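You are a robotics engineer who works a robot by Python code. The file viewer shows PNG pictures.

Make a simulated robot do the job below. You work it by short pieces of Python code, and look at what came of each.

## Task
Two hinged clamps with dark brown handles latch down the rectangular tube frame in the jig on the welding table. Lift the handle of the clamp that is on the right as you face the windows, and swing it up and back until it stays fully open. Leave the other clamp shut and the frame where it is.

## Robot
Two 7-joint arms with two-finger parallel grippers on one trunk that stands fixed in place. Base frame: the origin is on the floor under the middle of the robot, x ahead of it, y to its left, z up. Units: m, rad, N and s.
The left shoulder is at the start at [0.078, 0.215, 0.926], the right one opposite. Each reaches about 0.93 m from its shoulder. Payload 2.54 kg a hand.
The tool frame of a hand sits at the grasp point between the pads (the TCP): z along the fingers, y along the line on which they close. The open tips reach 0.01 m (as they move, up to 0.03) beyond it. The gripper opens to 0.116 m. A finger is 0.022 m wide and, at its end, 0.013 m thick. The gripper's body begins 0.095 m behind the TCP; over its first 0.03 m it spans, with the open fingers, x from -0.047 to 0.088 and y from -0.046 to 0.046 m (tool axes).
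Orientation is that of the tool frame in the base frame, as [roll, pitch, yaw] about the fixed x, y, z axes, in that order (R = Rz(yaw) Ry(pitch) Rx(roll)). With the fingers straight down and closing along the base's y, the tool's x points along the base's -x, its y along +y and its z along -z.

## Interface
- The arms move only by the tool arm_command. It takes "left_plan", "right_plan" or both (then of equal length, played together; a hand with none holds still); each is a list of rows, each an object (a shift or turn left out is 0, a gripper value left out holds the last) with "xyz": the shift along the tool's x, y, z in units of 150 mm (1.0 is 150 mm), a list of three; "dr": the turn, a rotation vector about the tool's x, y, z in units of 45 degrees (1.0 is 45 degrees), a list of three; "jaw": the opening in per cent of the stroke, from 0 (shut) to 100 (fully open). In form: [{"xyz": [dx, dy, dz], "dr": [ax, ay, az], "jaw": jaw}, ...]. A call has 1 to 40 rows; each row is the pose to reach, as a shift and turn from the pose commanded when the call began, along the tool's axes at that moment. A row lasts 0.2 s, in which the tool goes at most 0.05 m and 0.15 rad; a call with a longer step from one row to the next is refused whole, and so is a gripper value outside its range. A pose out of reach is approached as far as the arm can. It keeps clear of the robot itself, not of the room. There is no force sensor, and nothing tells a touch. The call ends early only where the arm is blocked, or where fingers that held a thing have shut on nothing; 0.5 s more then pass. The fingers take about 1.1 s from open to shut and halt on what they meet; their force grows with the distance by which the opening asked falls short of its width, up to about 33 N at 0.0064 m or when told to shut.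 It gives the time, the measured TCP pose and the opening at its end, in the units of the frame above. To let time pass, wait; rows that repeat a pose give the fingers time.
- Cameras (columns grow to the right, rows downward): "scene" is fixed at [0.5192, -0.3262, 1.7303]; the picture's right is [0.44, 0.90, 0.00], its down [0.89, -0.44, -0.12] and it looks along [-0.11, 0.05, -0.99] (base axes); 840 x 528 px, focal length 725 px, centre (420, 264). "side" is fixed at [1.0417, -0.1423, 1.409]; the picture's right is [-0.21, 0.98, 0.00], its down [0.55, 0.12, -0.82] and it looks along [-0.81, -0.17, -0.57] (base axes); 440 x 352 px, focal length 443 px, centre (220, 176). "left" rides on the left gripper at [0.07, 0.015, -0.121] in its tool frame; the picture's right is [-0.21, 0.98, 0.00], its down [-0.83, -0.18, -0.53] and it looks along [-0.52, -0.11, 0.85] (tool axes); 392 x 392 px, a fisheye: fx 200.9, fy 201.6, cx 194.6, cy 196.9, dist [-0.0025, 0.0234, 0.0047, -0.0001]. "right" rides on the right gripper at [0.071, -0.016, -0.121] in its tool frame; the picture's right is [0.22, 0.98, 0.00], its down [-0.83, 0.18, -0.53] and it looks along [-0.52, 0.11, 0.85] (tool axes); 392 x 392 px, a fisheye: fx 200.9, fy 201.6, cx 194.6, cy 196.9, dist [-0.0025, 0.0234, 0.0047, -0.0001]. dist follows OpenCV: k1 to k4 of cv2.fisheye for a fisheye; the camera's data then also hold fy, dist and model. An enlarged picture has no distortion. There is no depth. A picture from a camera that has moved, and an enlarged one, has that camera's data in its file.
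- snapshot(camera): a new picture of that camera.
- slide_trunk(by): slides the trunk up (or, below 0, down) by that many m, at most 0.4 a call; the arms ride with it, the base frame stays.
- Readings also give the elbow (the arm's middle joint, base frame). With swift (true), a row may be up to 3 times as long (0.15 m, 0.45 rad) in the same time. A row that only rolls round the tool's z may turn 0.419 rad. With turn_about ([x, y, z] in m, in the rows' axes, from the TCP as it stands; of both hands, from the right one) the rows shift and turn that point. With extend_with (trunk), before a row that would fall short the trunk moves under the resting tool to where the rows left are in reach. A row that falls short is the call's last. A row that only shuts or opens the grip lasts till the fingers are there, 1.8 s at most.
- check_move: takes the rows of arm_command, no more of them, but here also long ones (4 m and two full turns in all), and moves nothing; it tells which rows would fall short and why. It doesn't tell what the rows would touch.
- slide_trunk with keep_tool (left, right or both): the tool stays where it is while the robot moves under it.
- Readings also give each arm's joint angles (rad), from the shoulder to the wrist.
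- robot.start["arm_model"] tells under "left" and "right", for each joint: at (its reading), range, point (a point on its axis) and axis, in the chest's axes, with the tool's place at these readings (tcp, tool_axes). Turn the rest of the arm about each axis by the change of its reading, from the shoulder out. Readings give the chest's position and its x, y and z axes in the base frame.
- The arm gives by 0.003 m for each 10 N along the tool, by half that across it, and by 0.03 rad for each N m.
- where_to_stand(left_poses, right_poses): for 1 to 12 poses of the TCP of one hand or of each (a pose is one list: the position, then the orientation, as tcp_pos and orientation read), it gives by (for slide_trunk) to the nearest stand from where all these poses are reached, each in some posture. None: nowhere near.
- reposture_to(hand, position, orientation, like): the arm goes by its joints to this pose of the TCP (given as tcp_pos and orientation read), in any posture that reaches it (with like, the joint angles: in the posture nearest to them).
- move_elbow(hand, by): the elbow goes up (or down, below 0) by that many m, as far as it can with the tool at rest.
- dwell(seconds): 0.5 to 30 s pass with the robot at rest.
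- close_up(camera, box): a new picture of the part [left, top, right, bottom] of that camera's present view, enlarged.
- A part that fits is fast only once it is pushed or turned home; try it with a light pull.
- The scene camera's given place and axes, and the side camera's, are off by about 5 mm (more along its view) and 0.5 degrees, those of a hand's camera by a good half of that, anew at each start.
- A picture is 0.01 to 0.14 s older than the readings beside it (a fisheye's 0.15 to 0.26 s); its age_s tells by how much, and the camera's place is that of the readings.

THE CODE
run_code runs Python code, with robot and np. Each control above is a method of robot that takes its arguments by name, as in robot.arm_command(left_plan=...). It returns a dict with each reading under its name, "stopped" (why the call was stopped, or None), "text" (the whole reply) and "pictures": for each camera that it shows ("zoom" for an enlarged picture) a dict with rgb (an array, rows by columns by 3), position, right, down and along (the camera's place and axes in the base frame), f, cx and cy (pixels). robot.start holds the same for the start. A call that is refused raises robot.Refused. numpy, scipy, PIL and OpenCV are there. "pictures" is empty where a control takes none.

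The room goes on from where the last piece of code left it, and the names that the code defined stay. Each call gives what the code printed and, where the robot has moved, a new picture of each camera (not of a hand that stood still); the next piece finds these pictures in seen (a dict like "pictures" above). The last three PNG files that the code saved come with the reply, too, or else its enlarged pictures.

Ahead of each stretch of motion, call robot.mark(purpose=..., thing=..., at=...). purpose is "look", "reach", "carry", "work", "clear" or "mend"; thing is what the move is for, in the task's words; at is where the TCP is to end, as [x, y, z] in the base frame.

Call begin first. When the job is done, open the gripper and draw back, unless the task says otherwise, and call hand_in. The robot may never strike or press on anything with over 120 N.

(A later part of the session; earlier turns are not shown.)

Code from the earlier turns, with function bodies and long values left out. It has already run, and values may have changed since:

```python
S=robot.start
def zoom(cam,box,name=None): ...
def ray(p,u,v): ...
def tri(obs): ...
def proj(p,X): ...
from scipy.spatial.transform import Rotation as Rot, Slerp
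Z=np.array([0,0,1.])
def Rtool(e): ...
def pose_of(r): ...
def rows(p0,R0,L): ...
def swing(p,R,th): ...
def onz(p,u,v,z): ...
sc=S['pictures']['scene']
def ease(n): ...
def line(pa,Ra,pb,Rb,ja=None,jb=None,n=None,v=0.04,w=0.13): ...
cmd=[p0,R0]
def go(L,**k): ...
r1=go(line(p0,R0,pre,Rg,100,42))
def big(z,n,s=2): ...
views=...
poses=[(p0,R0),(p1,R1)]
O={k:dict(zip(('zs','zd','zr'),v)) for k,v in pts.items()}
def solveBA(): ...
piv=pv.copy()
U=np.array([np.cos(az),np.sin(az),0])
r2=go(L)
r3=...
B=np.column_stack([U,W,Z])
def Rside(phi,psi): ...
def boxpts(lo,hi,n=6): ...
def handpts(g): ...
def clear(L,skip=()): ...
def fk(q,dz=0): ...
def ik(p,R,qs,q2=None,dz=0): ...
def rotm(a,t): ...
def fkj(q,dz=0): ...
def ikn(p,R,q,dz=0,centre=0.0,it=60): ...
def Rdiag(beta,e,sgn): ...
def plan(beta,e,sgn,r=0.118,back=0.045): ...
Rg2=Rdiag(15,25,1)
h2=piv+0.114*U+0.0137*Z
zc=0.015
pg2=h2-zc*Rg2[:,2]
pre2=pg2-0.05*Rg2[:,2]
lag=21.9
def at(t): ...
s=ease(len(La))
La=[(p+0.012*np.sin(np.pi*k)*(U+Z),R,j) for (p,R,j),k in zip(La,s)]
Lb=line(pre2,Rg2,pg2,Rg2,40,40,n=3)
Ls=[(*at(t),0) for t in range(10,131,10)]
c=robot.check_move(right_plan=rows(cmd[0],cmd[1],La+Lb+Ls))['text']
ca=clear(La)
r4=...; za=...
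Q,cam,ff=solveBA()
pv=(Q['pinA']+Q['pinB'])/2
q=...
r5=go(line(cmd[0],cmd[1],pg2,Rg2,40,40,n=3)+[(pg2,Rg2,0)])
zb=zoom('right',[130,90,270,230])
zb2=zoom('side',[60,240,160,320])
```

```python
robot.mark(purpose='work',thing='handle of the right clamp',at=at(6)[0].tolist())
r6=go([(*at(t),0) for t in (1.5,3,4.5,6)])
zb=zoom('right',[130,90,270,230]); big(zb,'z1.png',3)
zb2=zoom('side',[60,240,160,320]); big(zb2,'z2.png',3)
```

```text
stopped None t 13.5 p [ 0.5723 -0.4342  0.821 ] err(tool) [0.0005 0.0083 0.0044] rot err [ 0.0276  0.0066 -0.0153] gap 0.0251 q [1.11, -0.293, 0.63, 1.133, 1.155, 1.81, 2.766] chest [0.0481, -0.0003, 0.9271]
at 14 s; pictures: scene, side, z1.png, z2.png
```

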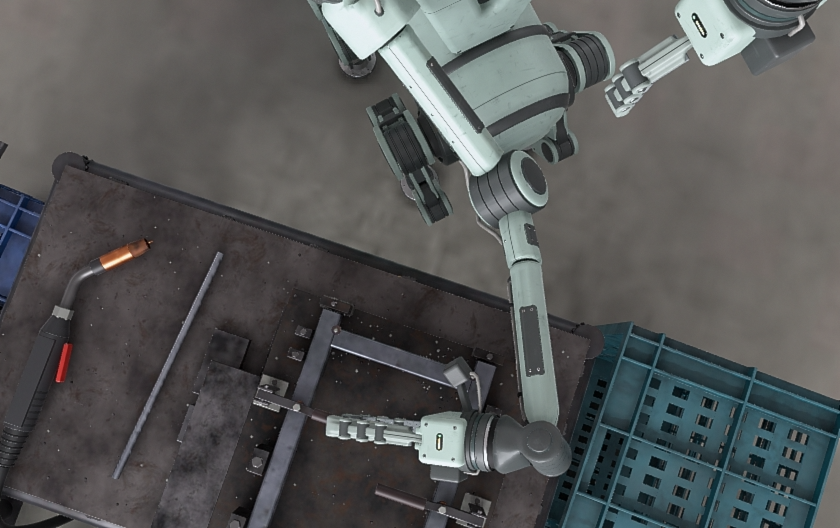

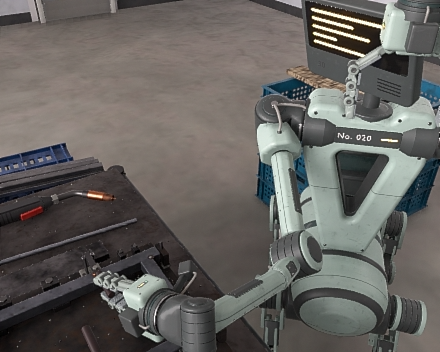

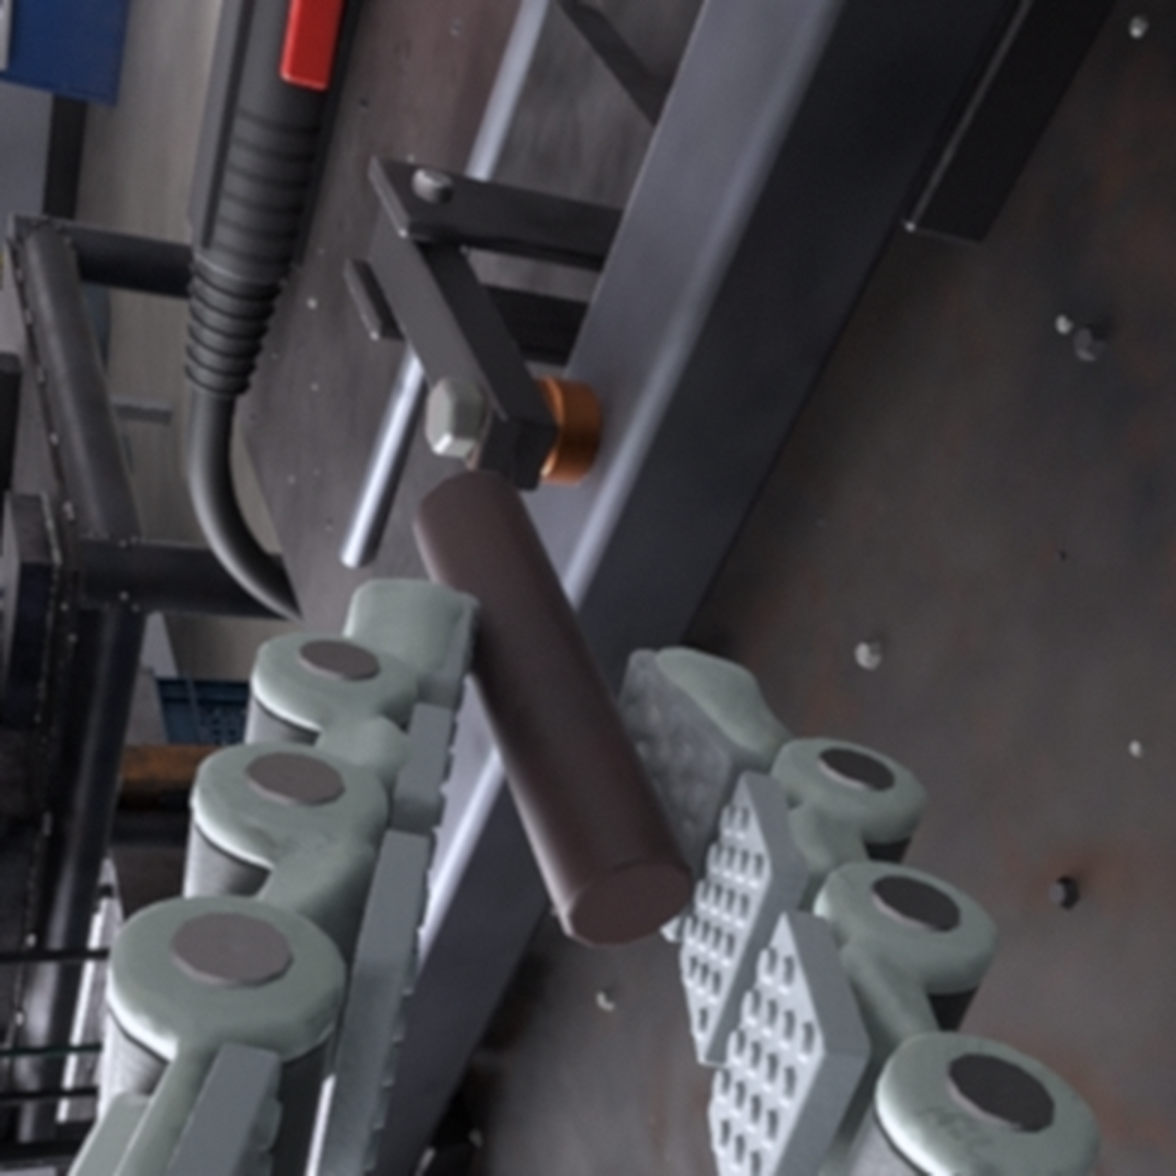

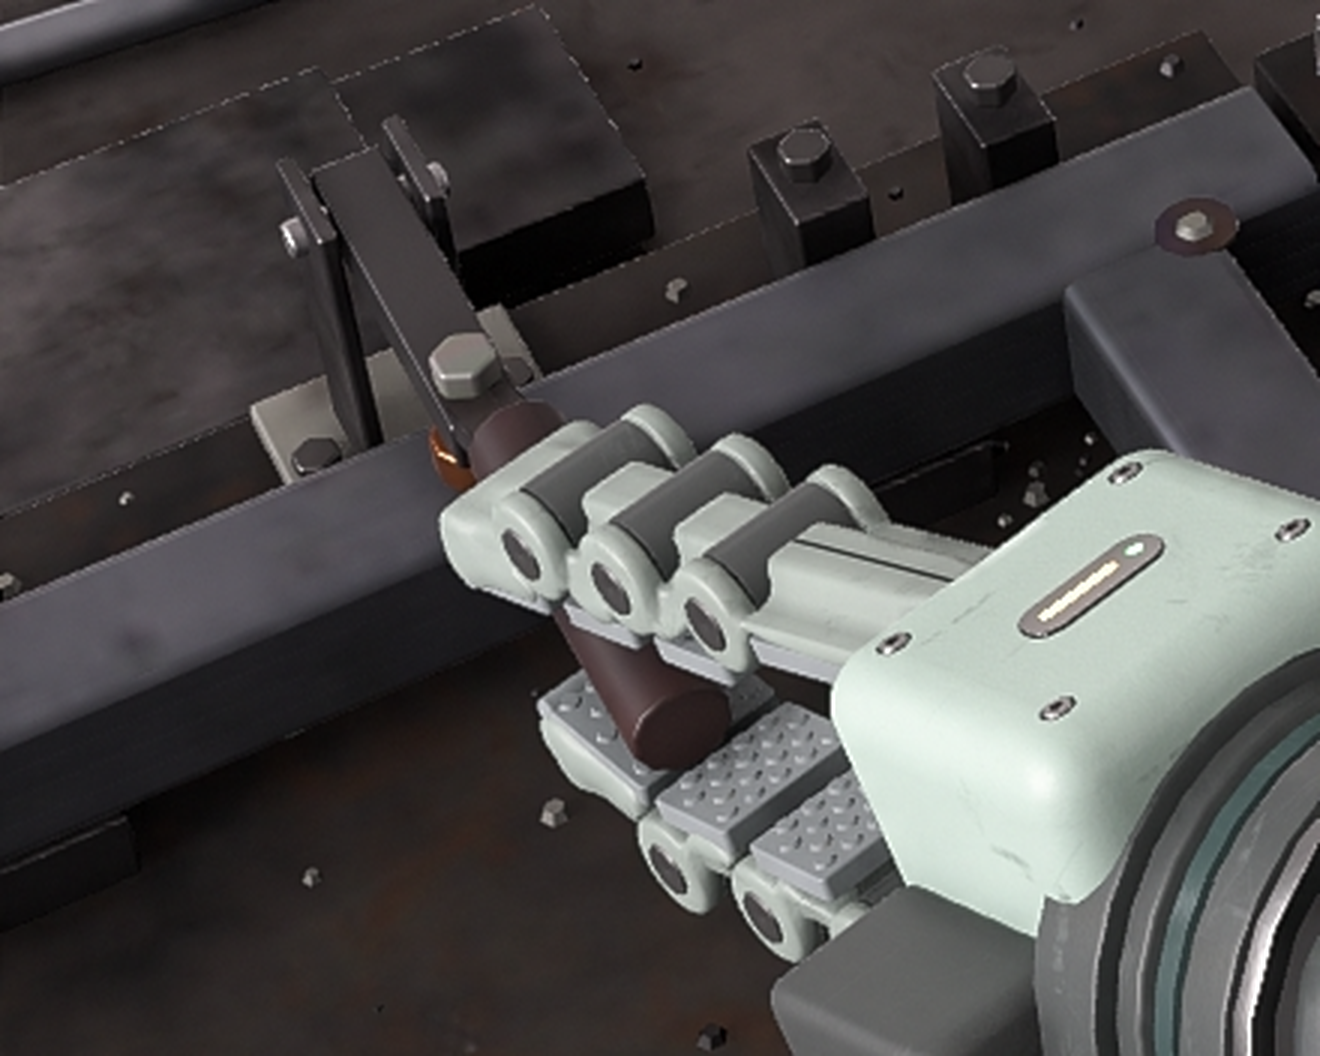

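```python
for nm,r,c in (('pre',r4,(pre2,Rg2)),('grip',r5,(pg2,Rg2)),('lift',r6,at(6))):
    p,R=pose_of(r); q=np.array(r['right_joint angles']); Jc=fkj(q)[3]
    e=np.r_[p-c[0],0.3*Rot.from_matrix(R@c[1].T).as_rotvec()]
    print(nm,'dp',e[:3],'dr',e[3:]/.3,'dq',np.linalg.pinv(Jc)@e)
    print('   chest',r['chest position'],r['chest axes'],'left',r['left_tcp_pos'],r['left_orientation'],'fk-p',fkj(q)[0]-p)
print('null',np.linalg.svd(Jc)[2][-1]); print('torque per N up',Jc[2]); 
print('first grip, torque per N up',fkj(np.array(r2['right_joint angles']))[3][2])
print(r6['text'])
```

```text
pre dp [-0.0004 -0.0018  0.0009] dr [-0.0039  0.0034  0.0003] dq [-0.0009  0.0026 -0.0013  0.0007 -0.0028 -0.0025 -0.004 ]
   chest [0.0473, -0.0, 0.9269] [[1.0, 0.0, -0.0002], [0.0, 1.0, 0.0001], [0.0002, -0.0001, 1.0]] left [0.4083, -0.0124, 1.1235] [-3.141, 0.0, -3.14] fk-p [-0.0022  0.0011  0.0003]
grip dp [-0.0025 -0.0017  0.0023] dr [-0.025   0.0189  0.0043] dq [-0.0148  0.0004 -0.0118  0.0089 -0.0178 -0.0093 -0.0112]
   chest [0.0471, 0.0002, 0.927] [[1.0, 0.0, 0.0001], [0.0, 1.0, -0.0002], [-0.0001, 0.0002, 1.0]] left [0.408, -0.0122, 1.1236] [-3.141, 0.0, -3.14] fk-p [0.0003 0.     0.0004]
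lift dp [-0.0009 -0.0003 -0.0094] dr [-0.0156  0.0282  0.0005] dq [-0.0222  0.0026 -0.0026 -0.0109 -0.0104 -0.002   0.0069]
   chest [0.0481, -0.0003, 0.9271] [[1.0, 0.0, -0.0019], [0.0, 1.0, 0.0009], [0.0019, -0.0009, 1.0]] left [0.4091, -0.0134, 1.1229] [3.141, -0.002, -3.14] fk-p [-0.0013  0.0013  0.0014]
null [-0.2251  0.2956 -0.6515  0.0001  0.5429  0.344  -0.1564]
torque per N up [ 0.494   0.0971 -0.3299  0.1584 -0.1962 -0.0754 -0.    ]
first grip, torque per N up [ 0.4878 -0.0303 -0.3741 -0.0456 -0.1655  0.0039 -0.    ]
time_s: 13.5
left_tcp_pos: [0.4091, -0.0134, 1.1229]
left_orientation: [3.141, -0.002, -3.14]
left_finger_gap: 0.1157
left_joint angles: [2.477, 0.204, -1.55, 1.22, -0.745, 2.012, -1.918]
left_elbow: [0.2939, 0.2659, 1.198]
right_tcp_pos: [0.5723, -0.4342, 0.821]
right_orientation: [-1.982, -0.016, 2.62]
right_finger_gap: 0.0251
right_joint angles: [1.11, -0.293, 0.63, 1.133, 1.155, 1.81, 2.766]
right_elbow: [0.3878, -0.1248, 0.7888]
right joints allow a turn about the tool's z of: [0.175, -5.76]
trunk travel left (down, up): [-0.163, 0.126]
chest position: [0.0481, -0.0003, 0.9271]
chest axes: [[1.0, 0.0, -0.0019], [0.0, 1.0, 0.0009], [0.0019, -0.0009, 1.0]]
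at 14 s; pictures: none, as the robot has not moved
```

```python
robot.mark(purpose='work',thing='handle of the right clamp',at=at(8.5)[0].tolist())
r7=go([(*at(t),0) for t in (7.3,8.5)])
print(r7['chest axes'],r7['left_tcp_pos'])
zb=zoom('right',[130,90,270,230]); big(zb,'z1.png',3)
zb2=zoom('side',[60,240,160,320]); big(zb2,'z2.png',3)
```

```text
stopped None t 14.3 p [ 0.5722 -0.4344  0.8213] err(tool) [0.     0.0129 0.0055] rot err [ 0.0209  0.0098 -0.0195] gap 0.0252 q [1.115, -0.293, 0.634, 1.138, 1.161, 1.812, 2.758] chest [0.0498, -0.001, 0.926]
[[1.0, 0.0, -0.003], [0.0, 1.0, 0.0014], [0.003, -0.0014, 1.0]] [0.4097, -0.0131, 1.1223]
at 14 s; pictures: scene, side, z1.png, z2.png
```

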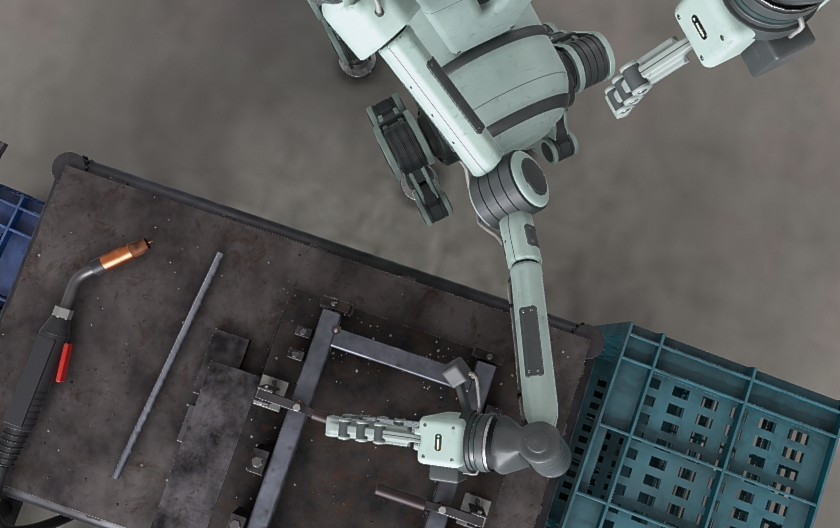

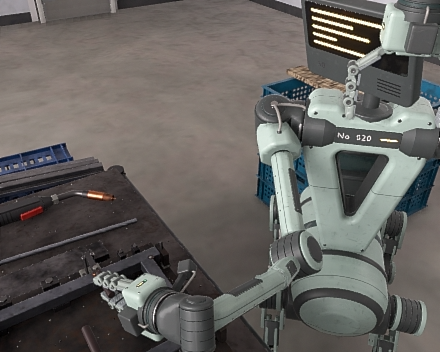

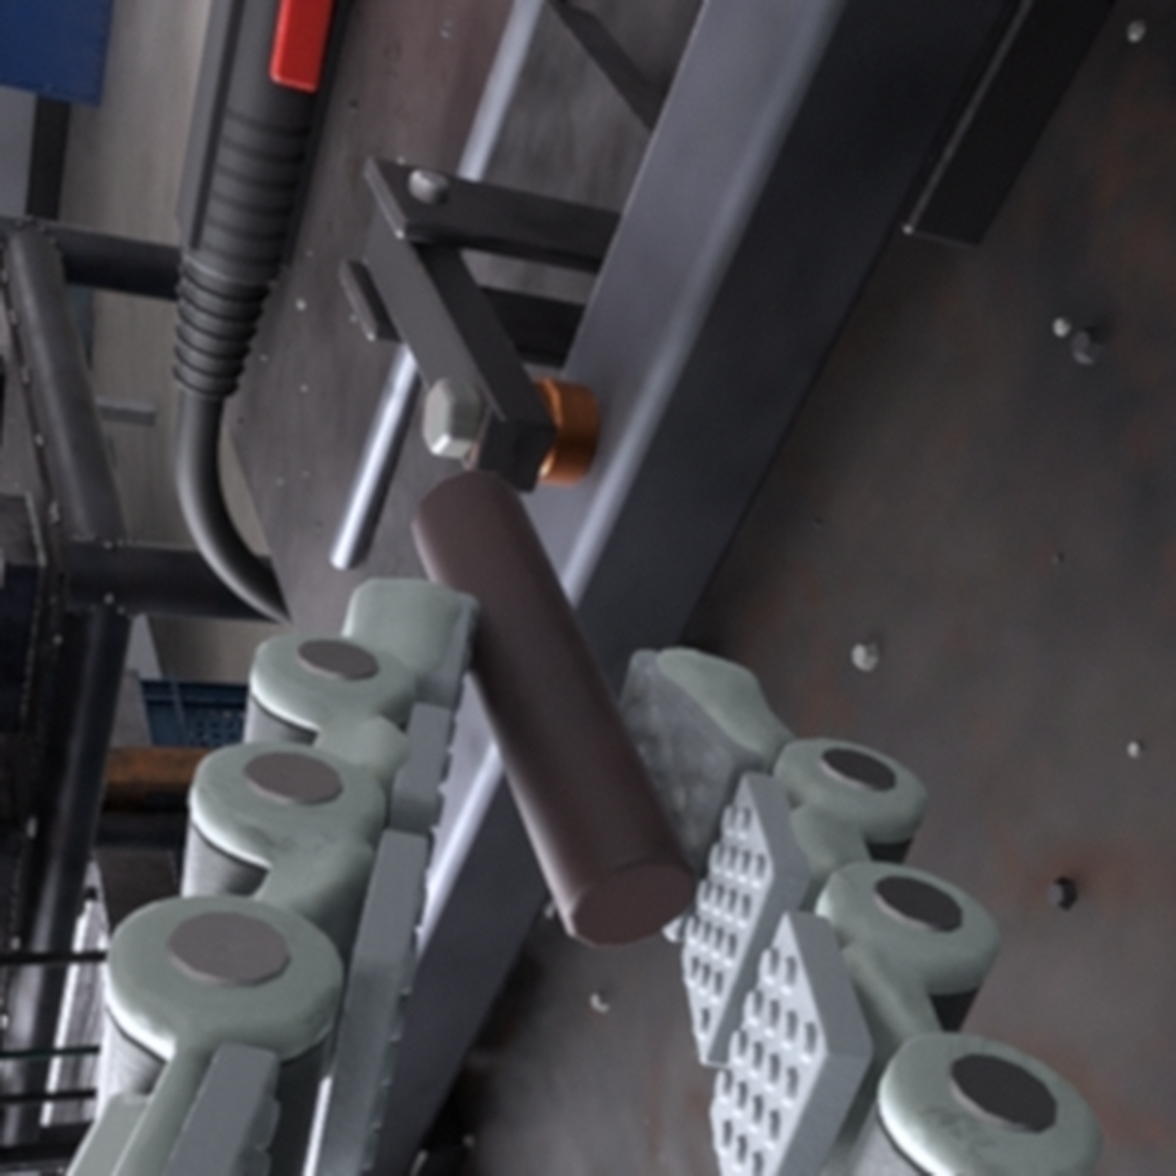

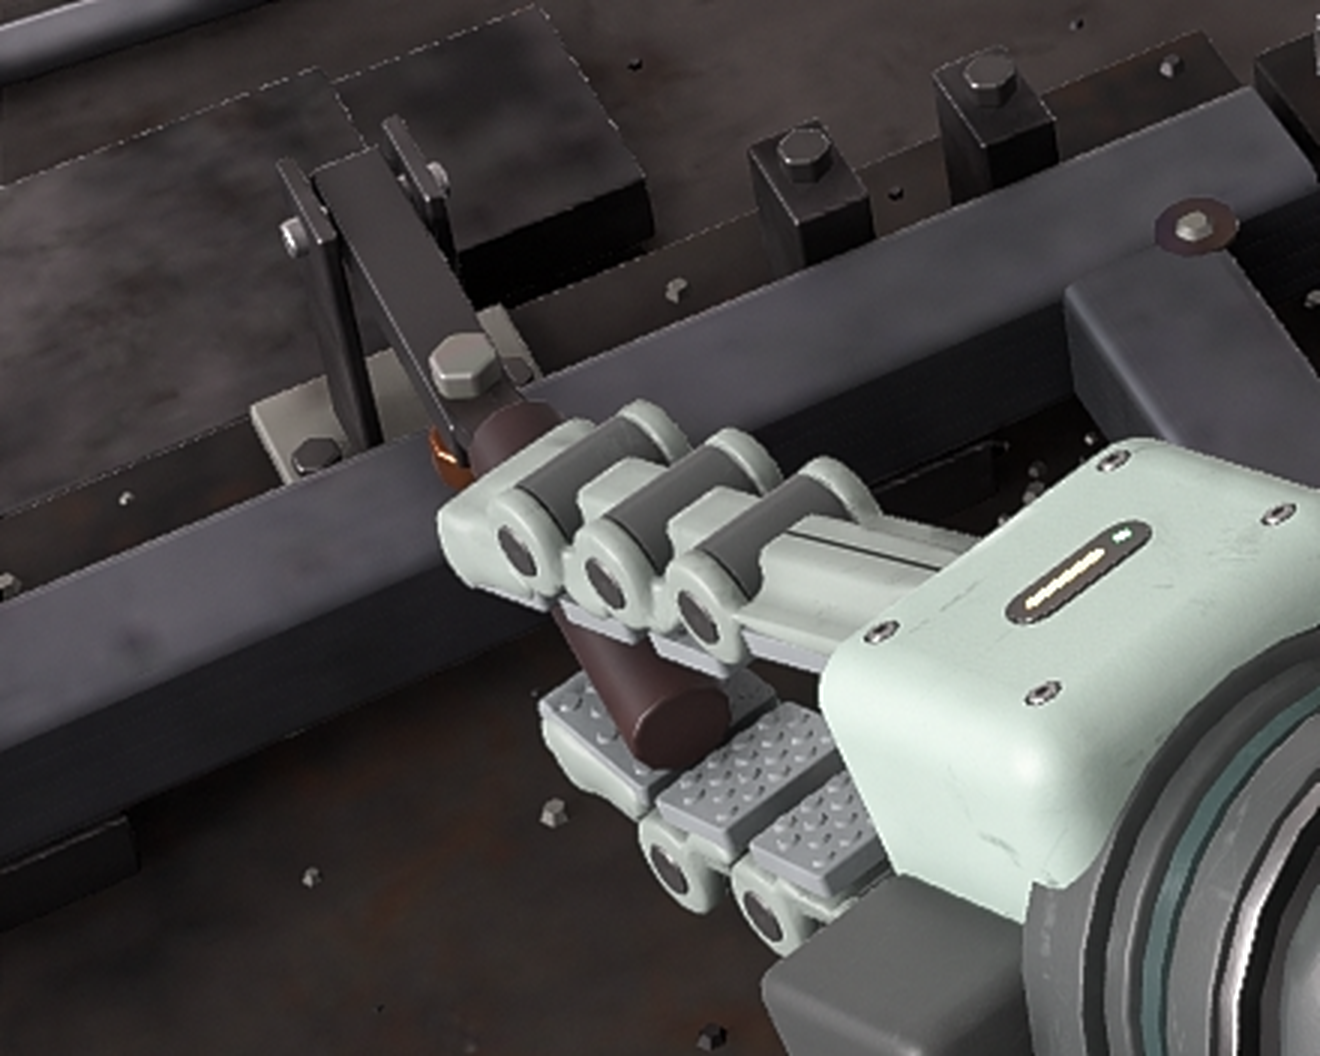

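```python
zc1=zoom('right',[155,95,220,160]); big(zc1,'z1.png',3)
zc2=zoom('scene',[365,440,505,528]); big(zc2,'z2.png',2)
zc3=zoom('right',[165,145,230,210]); big(zc3,'z3.png',3)
for r in (S,r1,r2,r3,r4,r5,r6,r7): print(r['chest axes'][2],r['chest position'],r['left_tcp_pos'])
for r in (r4,r5,r6,r7):
    p,R=pose_of(r); a,b,_,_=fkj(np.array(r['right_joint angles'])); print(a-p,Rot.from_matrix(b@R.T).as_rotvec())
```

```text
[0.0, 0.0, 1.0] [0.0478, -0.0013, 0.9264] [0.4081, -0.0124, 1.1238]
[-0.0001, 0.0, 1.0] [0.0481, -0.0003, 0.9267] [0.408, -0.0123, 1.1239]
[0.0001, -0.0001, 1.0] [0.0472, -0.0, 0.9266] [0.4081, -0.0125, 1.1238]
[-0.0003, 0.0004, 1.0] [0.047, 0.0004, 0.9271] [0.4079, -0.012, 1.1236]
[0.0002, -0.0001, 1.0] [0.0473, -0.0, 0.9269] [0.4083, -0.0124, 1.1235]
[-0.0001, 0.0002, 1.0] [0.0471, 0.0002, 0.927] [0.408, -0.0122, 1.1236]
[0.0019, -0.0009, 1.0] [0.0481, -0.0003, 0.9271] [0.4091, -0.0134, 1.1229]
[0.003, -0.0014, 1.0] [0.0498, -0.001, 0.926] [0.4097, -0.0131, 1.1223]
[-0.0022  0.0011  0.0003] [-0.0002 -0.0006  0.0006]
[0.0003 0.     0.0004] [ 0.0015 -0.001  -0.0006]
[-0.0013  0.0013  0.0014] [-0.001   0.001   0.0001]
[-0.0019  0.001   0.0017] [ 0.0003 -0.0004  0.0004]
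at 14 s; pictures: z1.png, z2.png, z3.png
```

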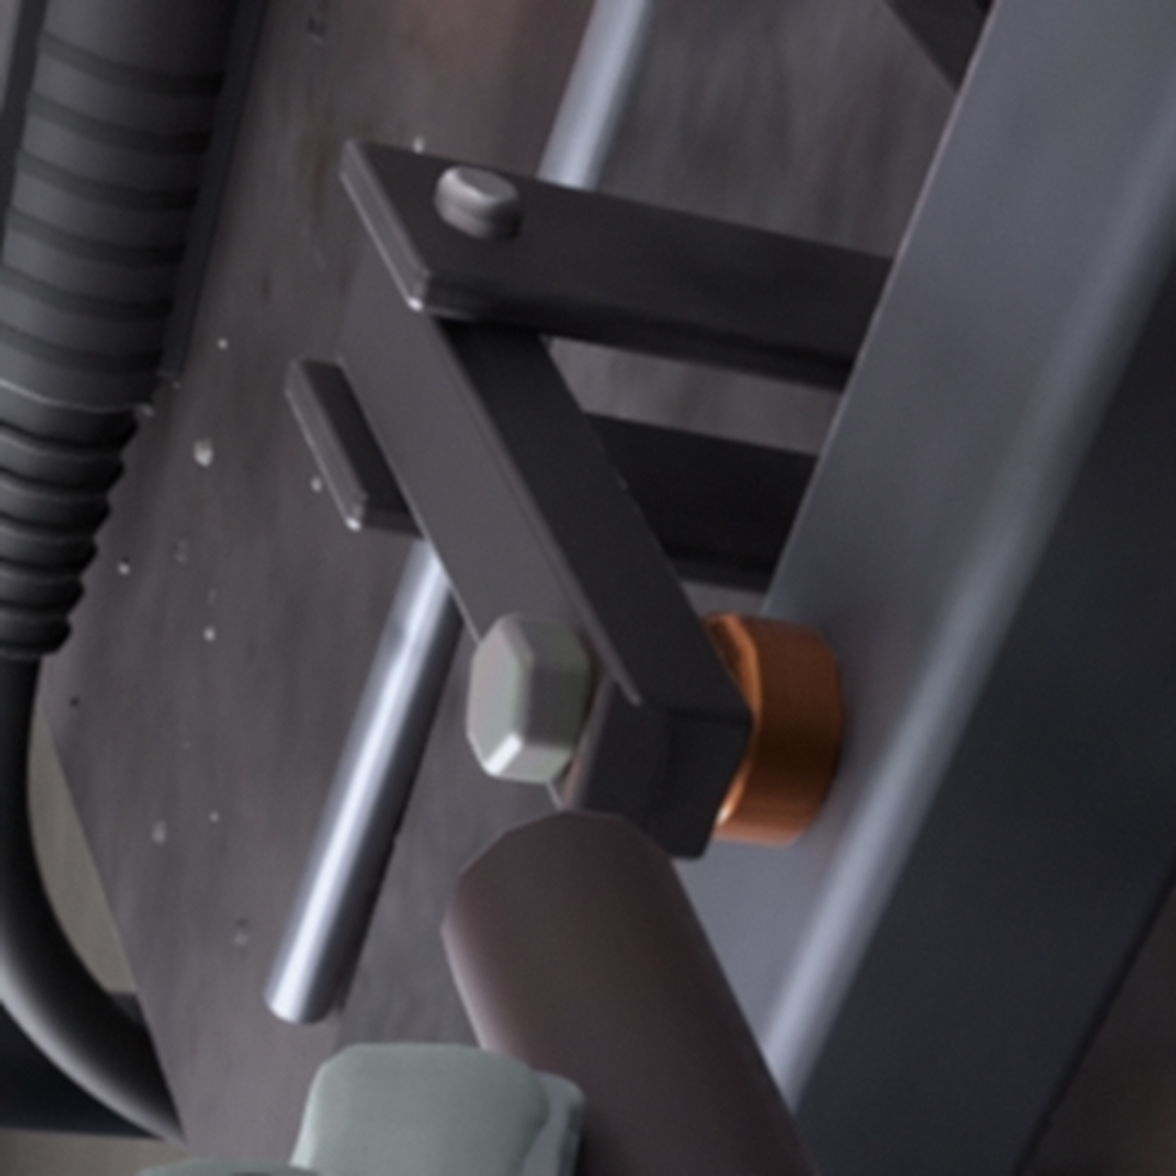

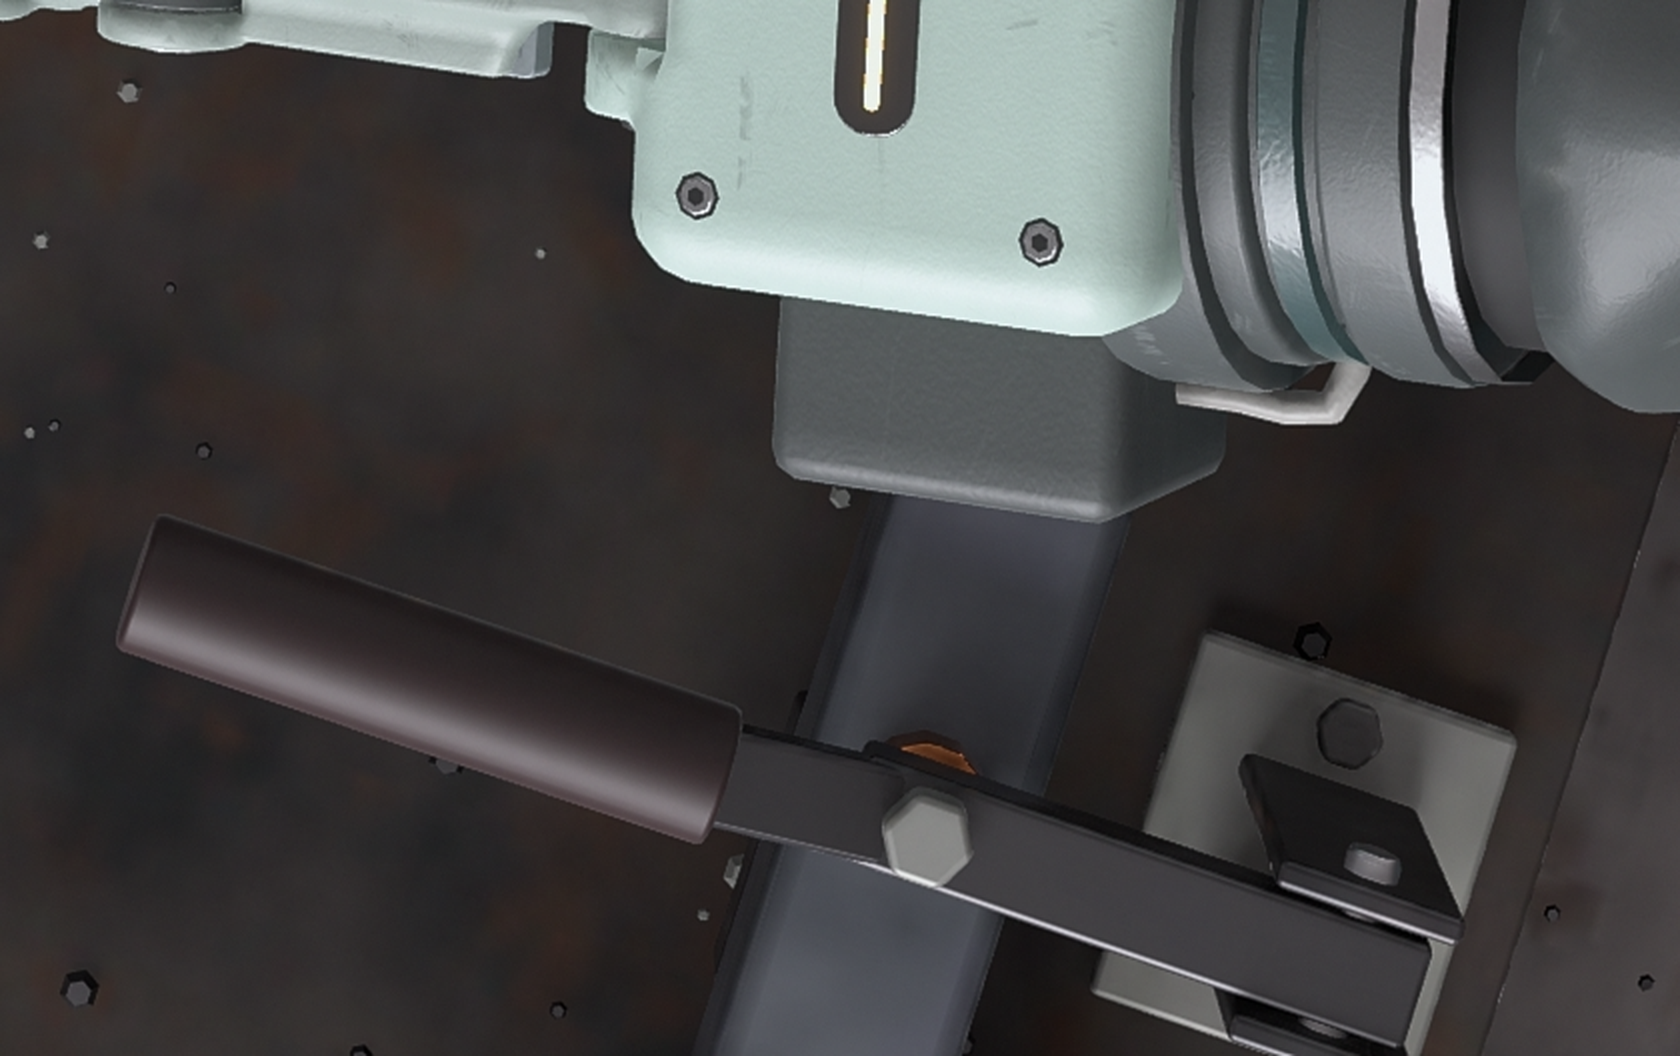

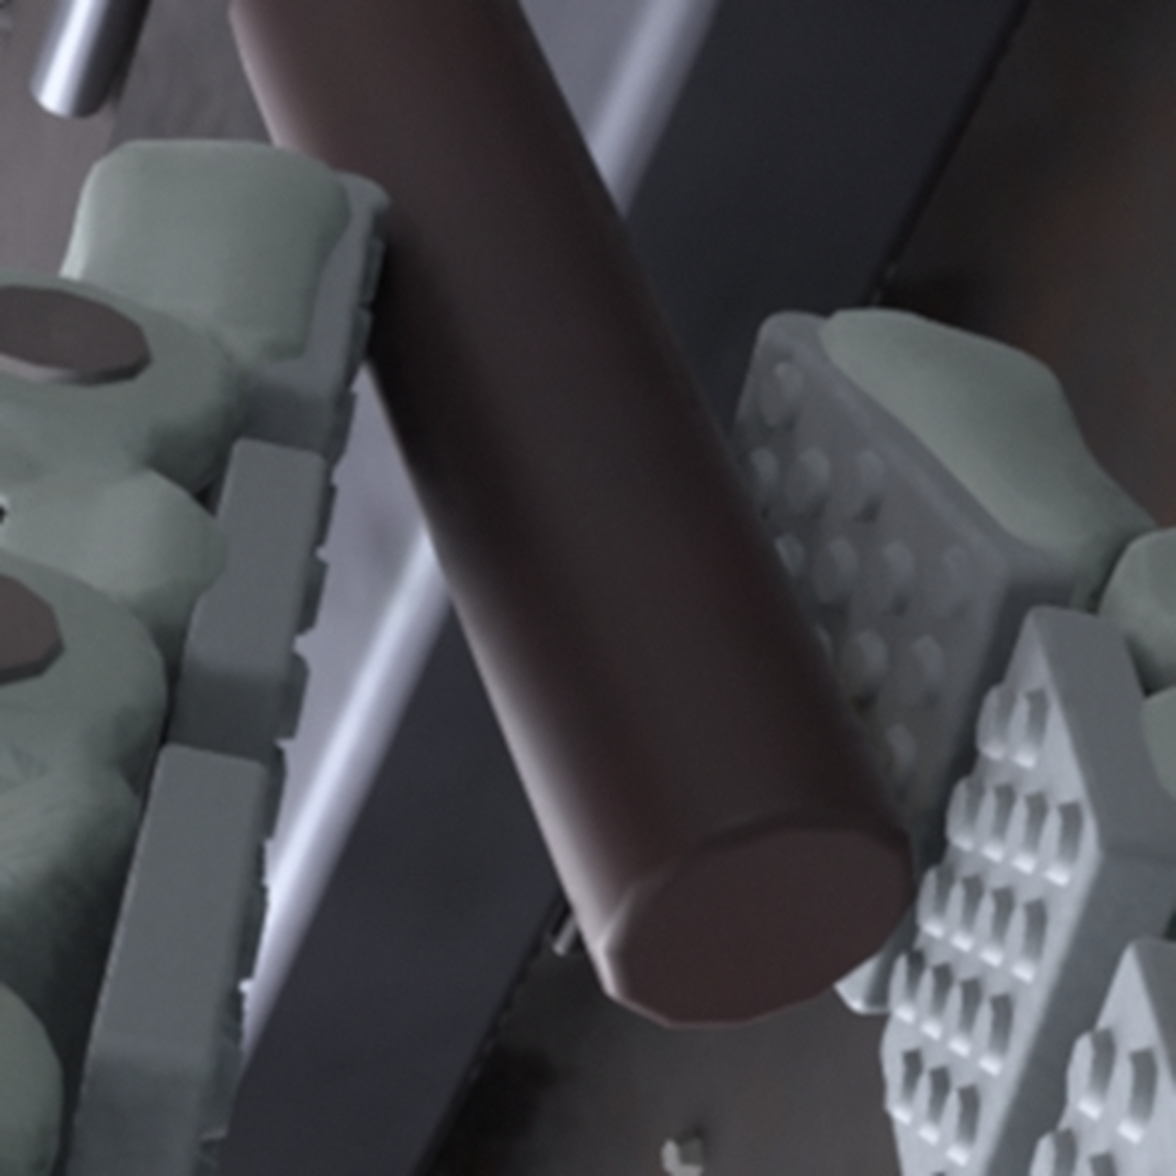

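```python
Rk=cmd[1].copy()
def at2(t): return swing(h2,Rg2,t)[0]-zc*Rk[:,2],Rk
robot.mark(purpose='work',thing='handle of the right clamp',at=at2(10.3)[0].tolist())
r8=go([(*at2(t),0) for t in (9.4,10.3)])
print(r8['chest axes'],r8['left_tcp_pos'])
zb=zoom('right',[130,90,270,230]); big(zb,'z1.png',3)
zb2=zoom('side',[60,240,160,320]); big(zb2,'z2.png',3)
```

```text
stopped None t 15.1 p [ 0.5724 -0.4351  0.8228] err(tool) [-0.0008  0.0148  0.0061] rot err [ 0.0049  0.0086 -0.0189] gap 0.0252 q [1.124, -0.295, 0.637, 1.145, 1.168, 1.813, 2.752] chest [0.0499, -0.0012, 0.9261]
[[1.0, 0.0, -0.0032], [0.0, 1.0, 0.0017], [0.0032, -0.0017, 1.0]] [0.4099, -0.0133, 1.1222]
at 15 s; pictures: scene, side, z1.png, z2.png
```

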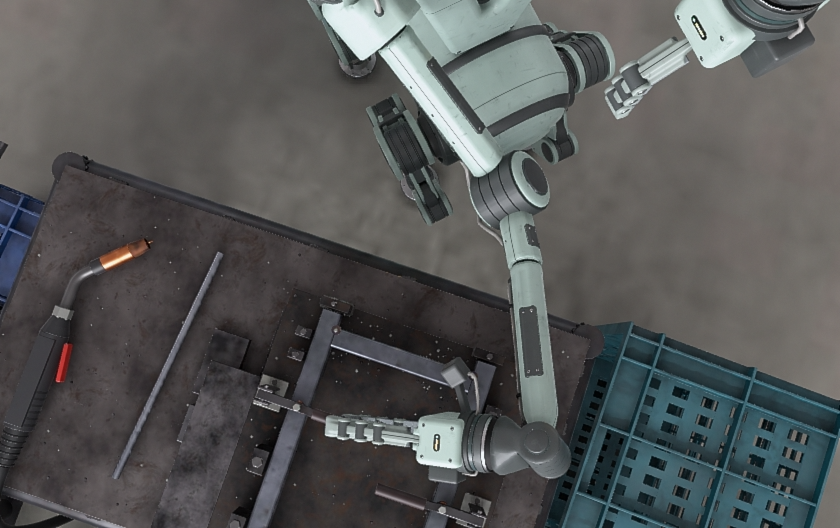

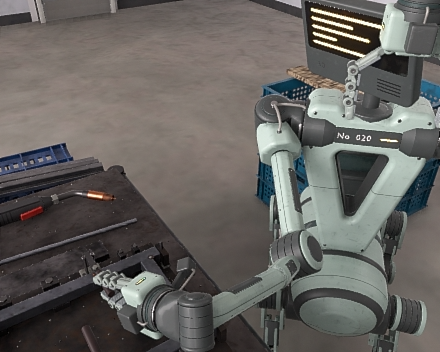

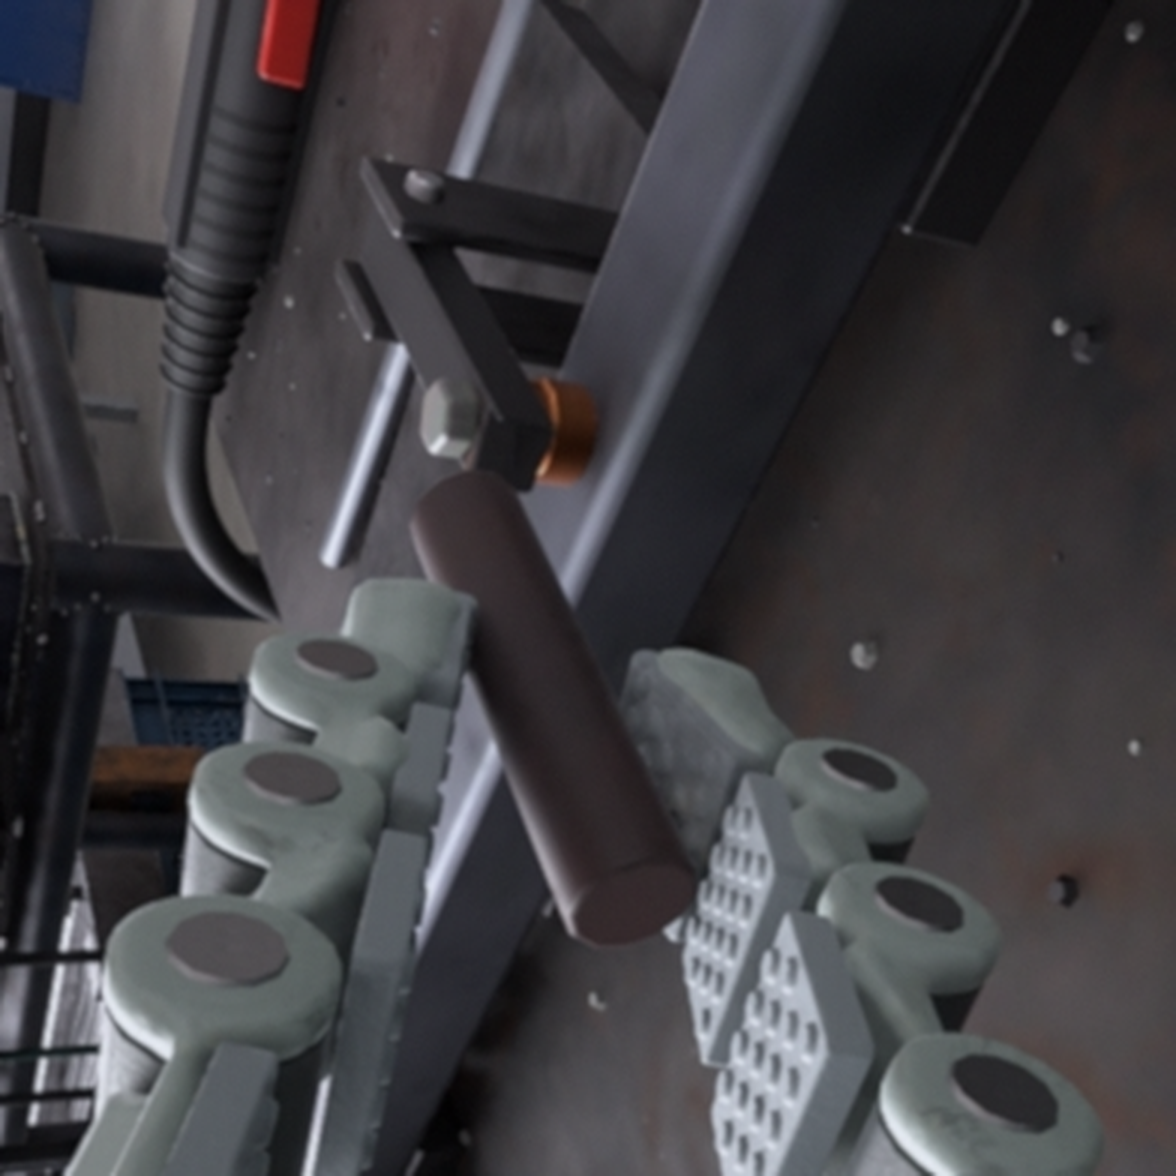

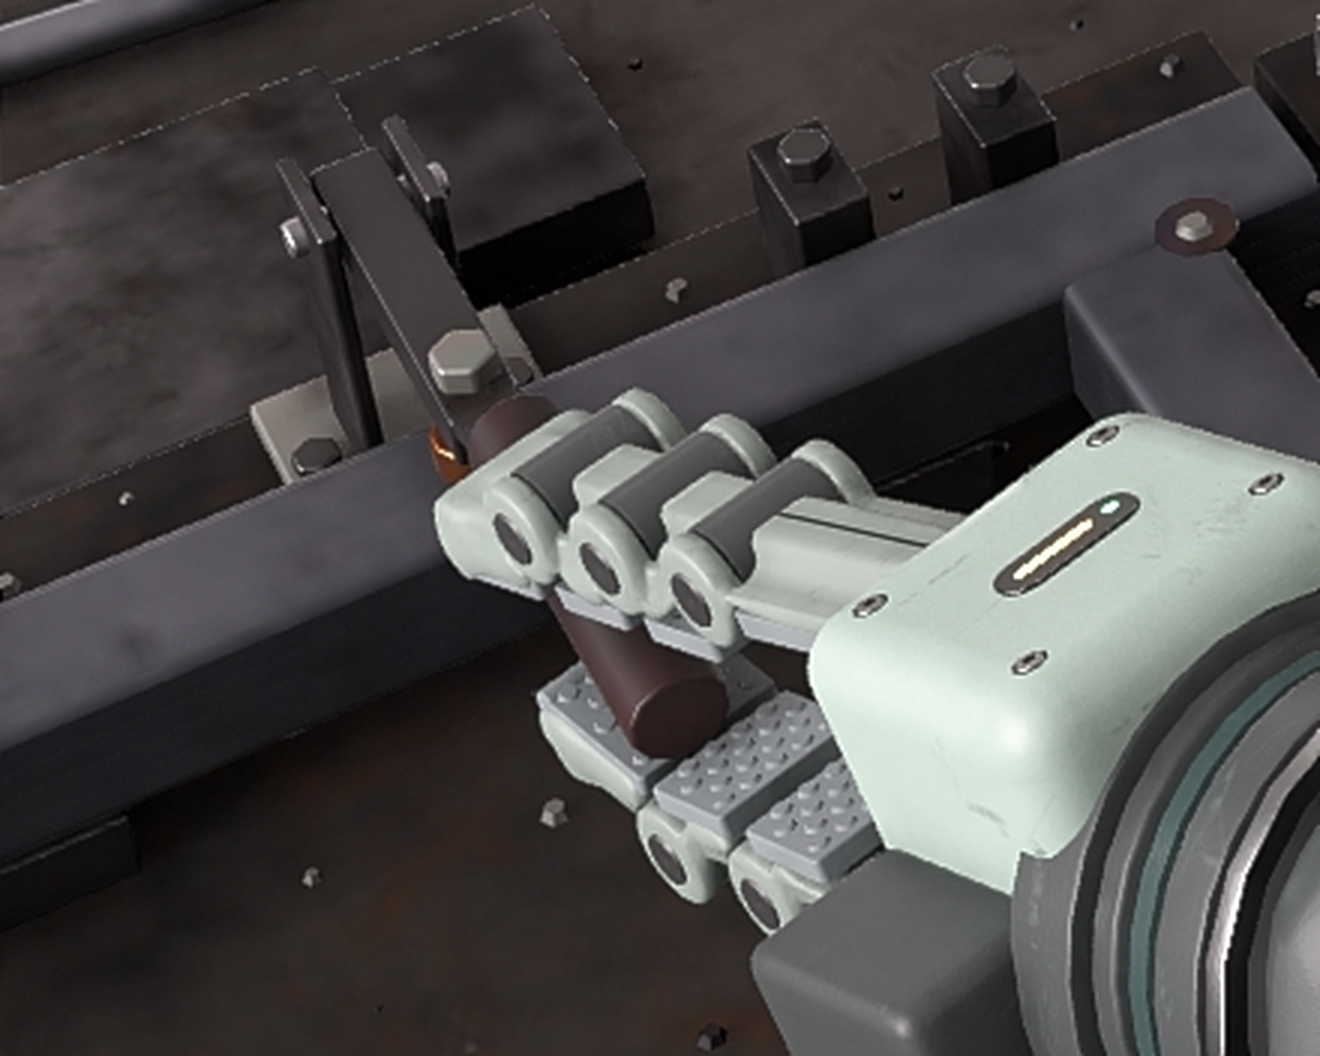

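```python
robot.mark(purpose='work',thing='handle of the right clamp',at=at2(11.8)[0].tolist())
r9=go([(*at2(t),0) for t in (11.05,11.8)])
print(r9['chest axes'],r9['left_tcp_pos'])
zb=zoom('right',[130,90,270,230]); big(zb,'z1.png',2)
zb2=zoom('side',[60,240,160,320]); big(zb2,'z2.png',3)
```

```text
stopped None t 15.9 p [ 0.5721 -0.4351  0.8309] err(tool) [-0.0006  0.0103  0.0033] rot err [-0.0001  0.0012 -0.0147] gap 0.0229 q [1.133, -0.297, 0.634, 1.155, 1.168, 1.81, 2.74] chest [0.0493, -0.0007, 0.9264]
[[1.0, 0.0, -0.0023], [0.0, 1.0, 0.0009], [0.0023, -0.0009, 1.0]] [0.4092, -0.013, 1.1214]
at 16 s; pictures: scene, right, side, z1.png, z2.png
```

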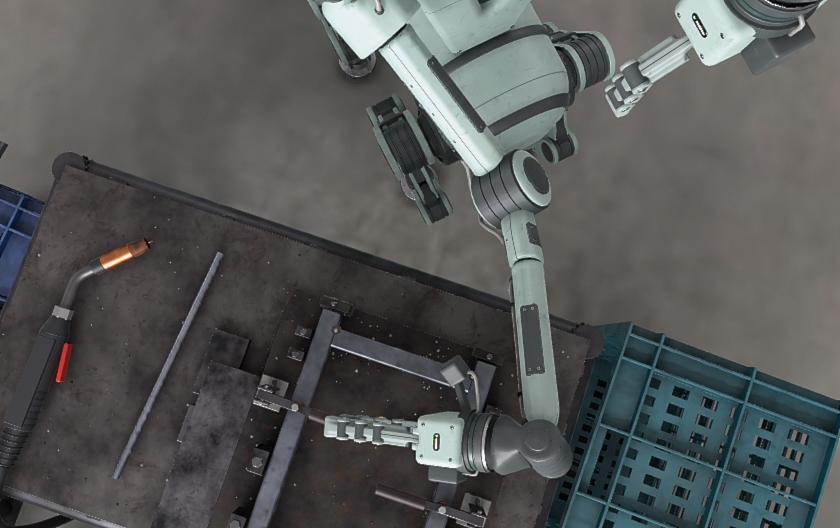

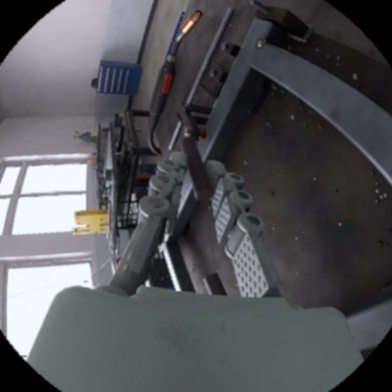

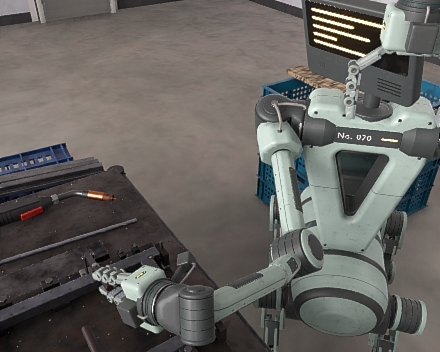

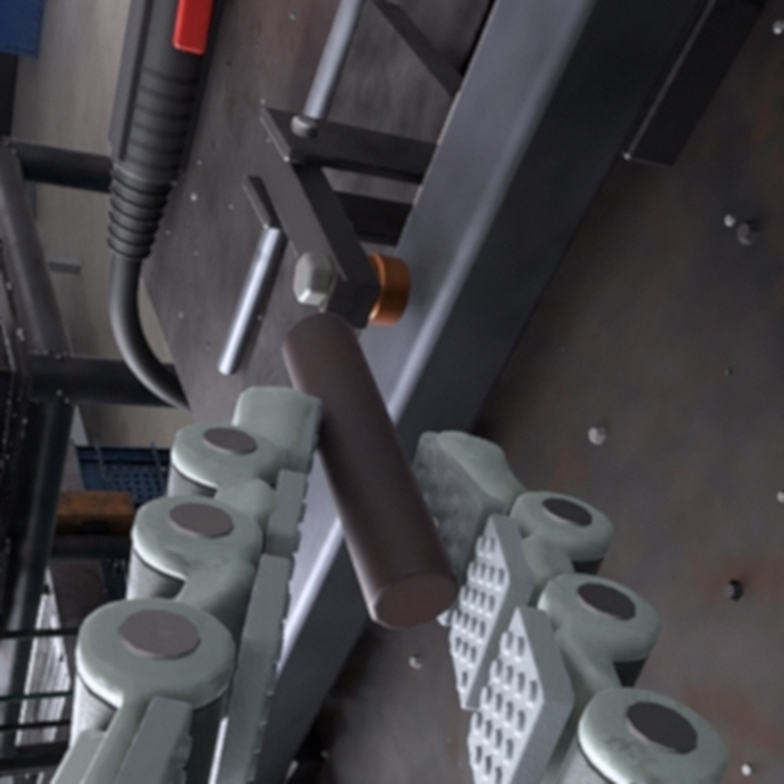

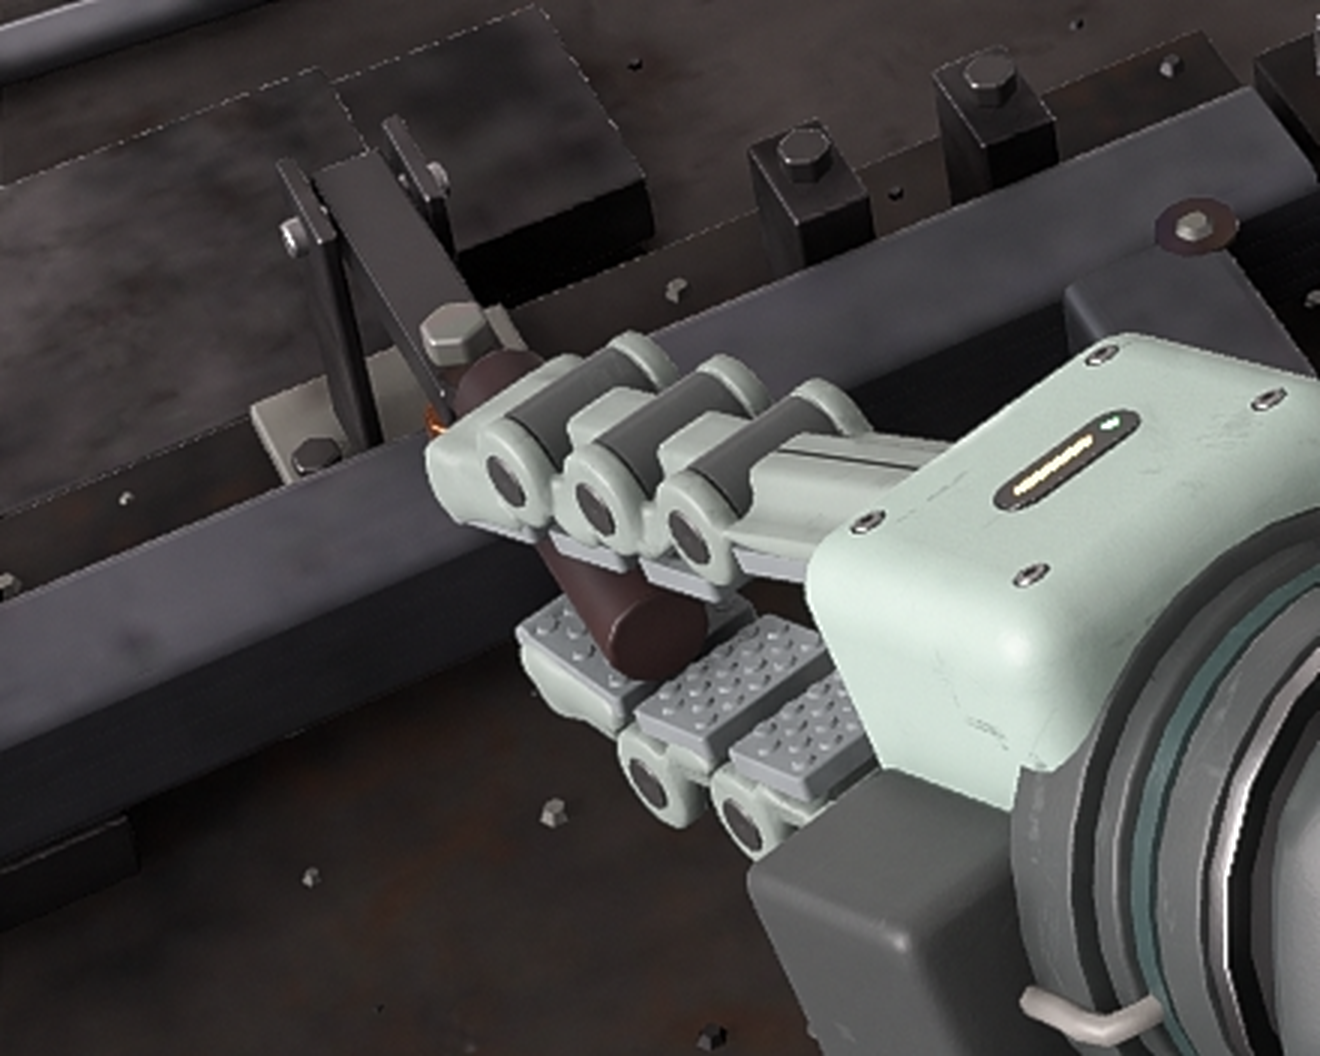

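```python
ths=[13.5,16,19,23,28,34,40,46,52,58,64,70,76,81,85,87]
L=[(*at(t),0) for t in ths]
c=robot.check_move(right_plan=rows(cmd[0],cmd[1],L+[(*at(t),0) for t in range(94,131,6)]))['text']; print(c)
if c.startswith('every row'):
    robot.mark(purpose='work',thing='handle of the right clamp',at=L[-1][0].tolist())
    r10=go(L)
    print(r10['chest axes'],r10['right_elbow'])
    zb=zoom('right',[130,90,270,230]); big(zb,'z1.png',3)
    zd1=zoom('side',[20,180,160,292]); big(zd1,'z2.png',3)
```

```text
every row is in reach
stopped None t 19.8 p [ 0.4791 -0.5276  0.9285] err(tool) [ 0.0003  0.0002 -0.001 ] rot err [-0.0124  0.002   0.0021] gap 0.0137 q [1.833, -0.15, 1.206, 1.604, 1.466, 1.799, 2.311] chest [0.0476, -0.0003, 0.9279]
[[1.0, 0.0, 0.0001], [0.0, 1.0, -0.0002], [-0.0001, 0.0002, 1.0]] [0.4115, -0.1802, 1.0266]
at 20 s; pictures: scene, right, side, z1.png, z2.png
```

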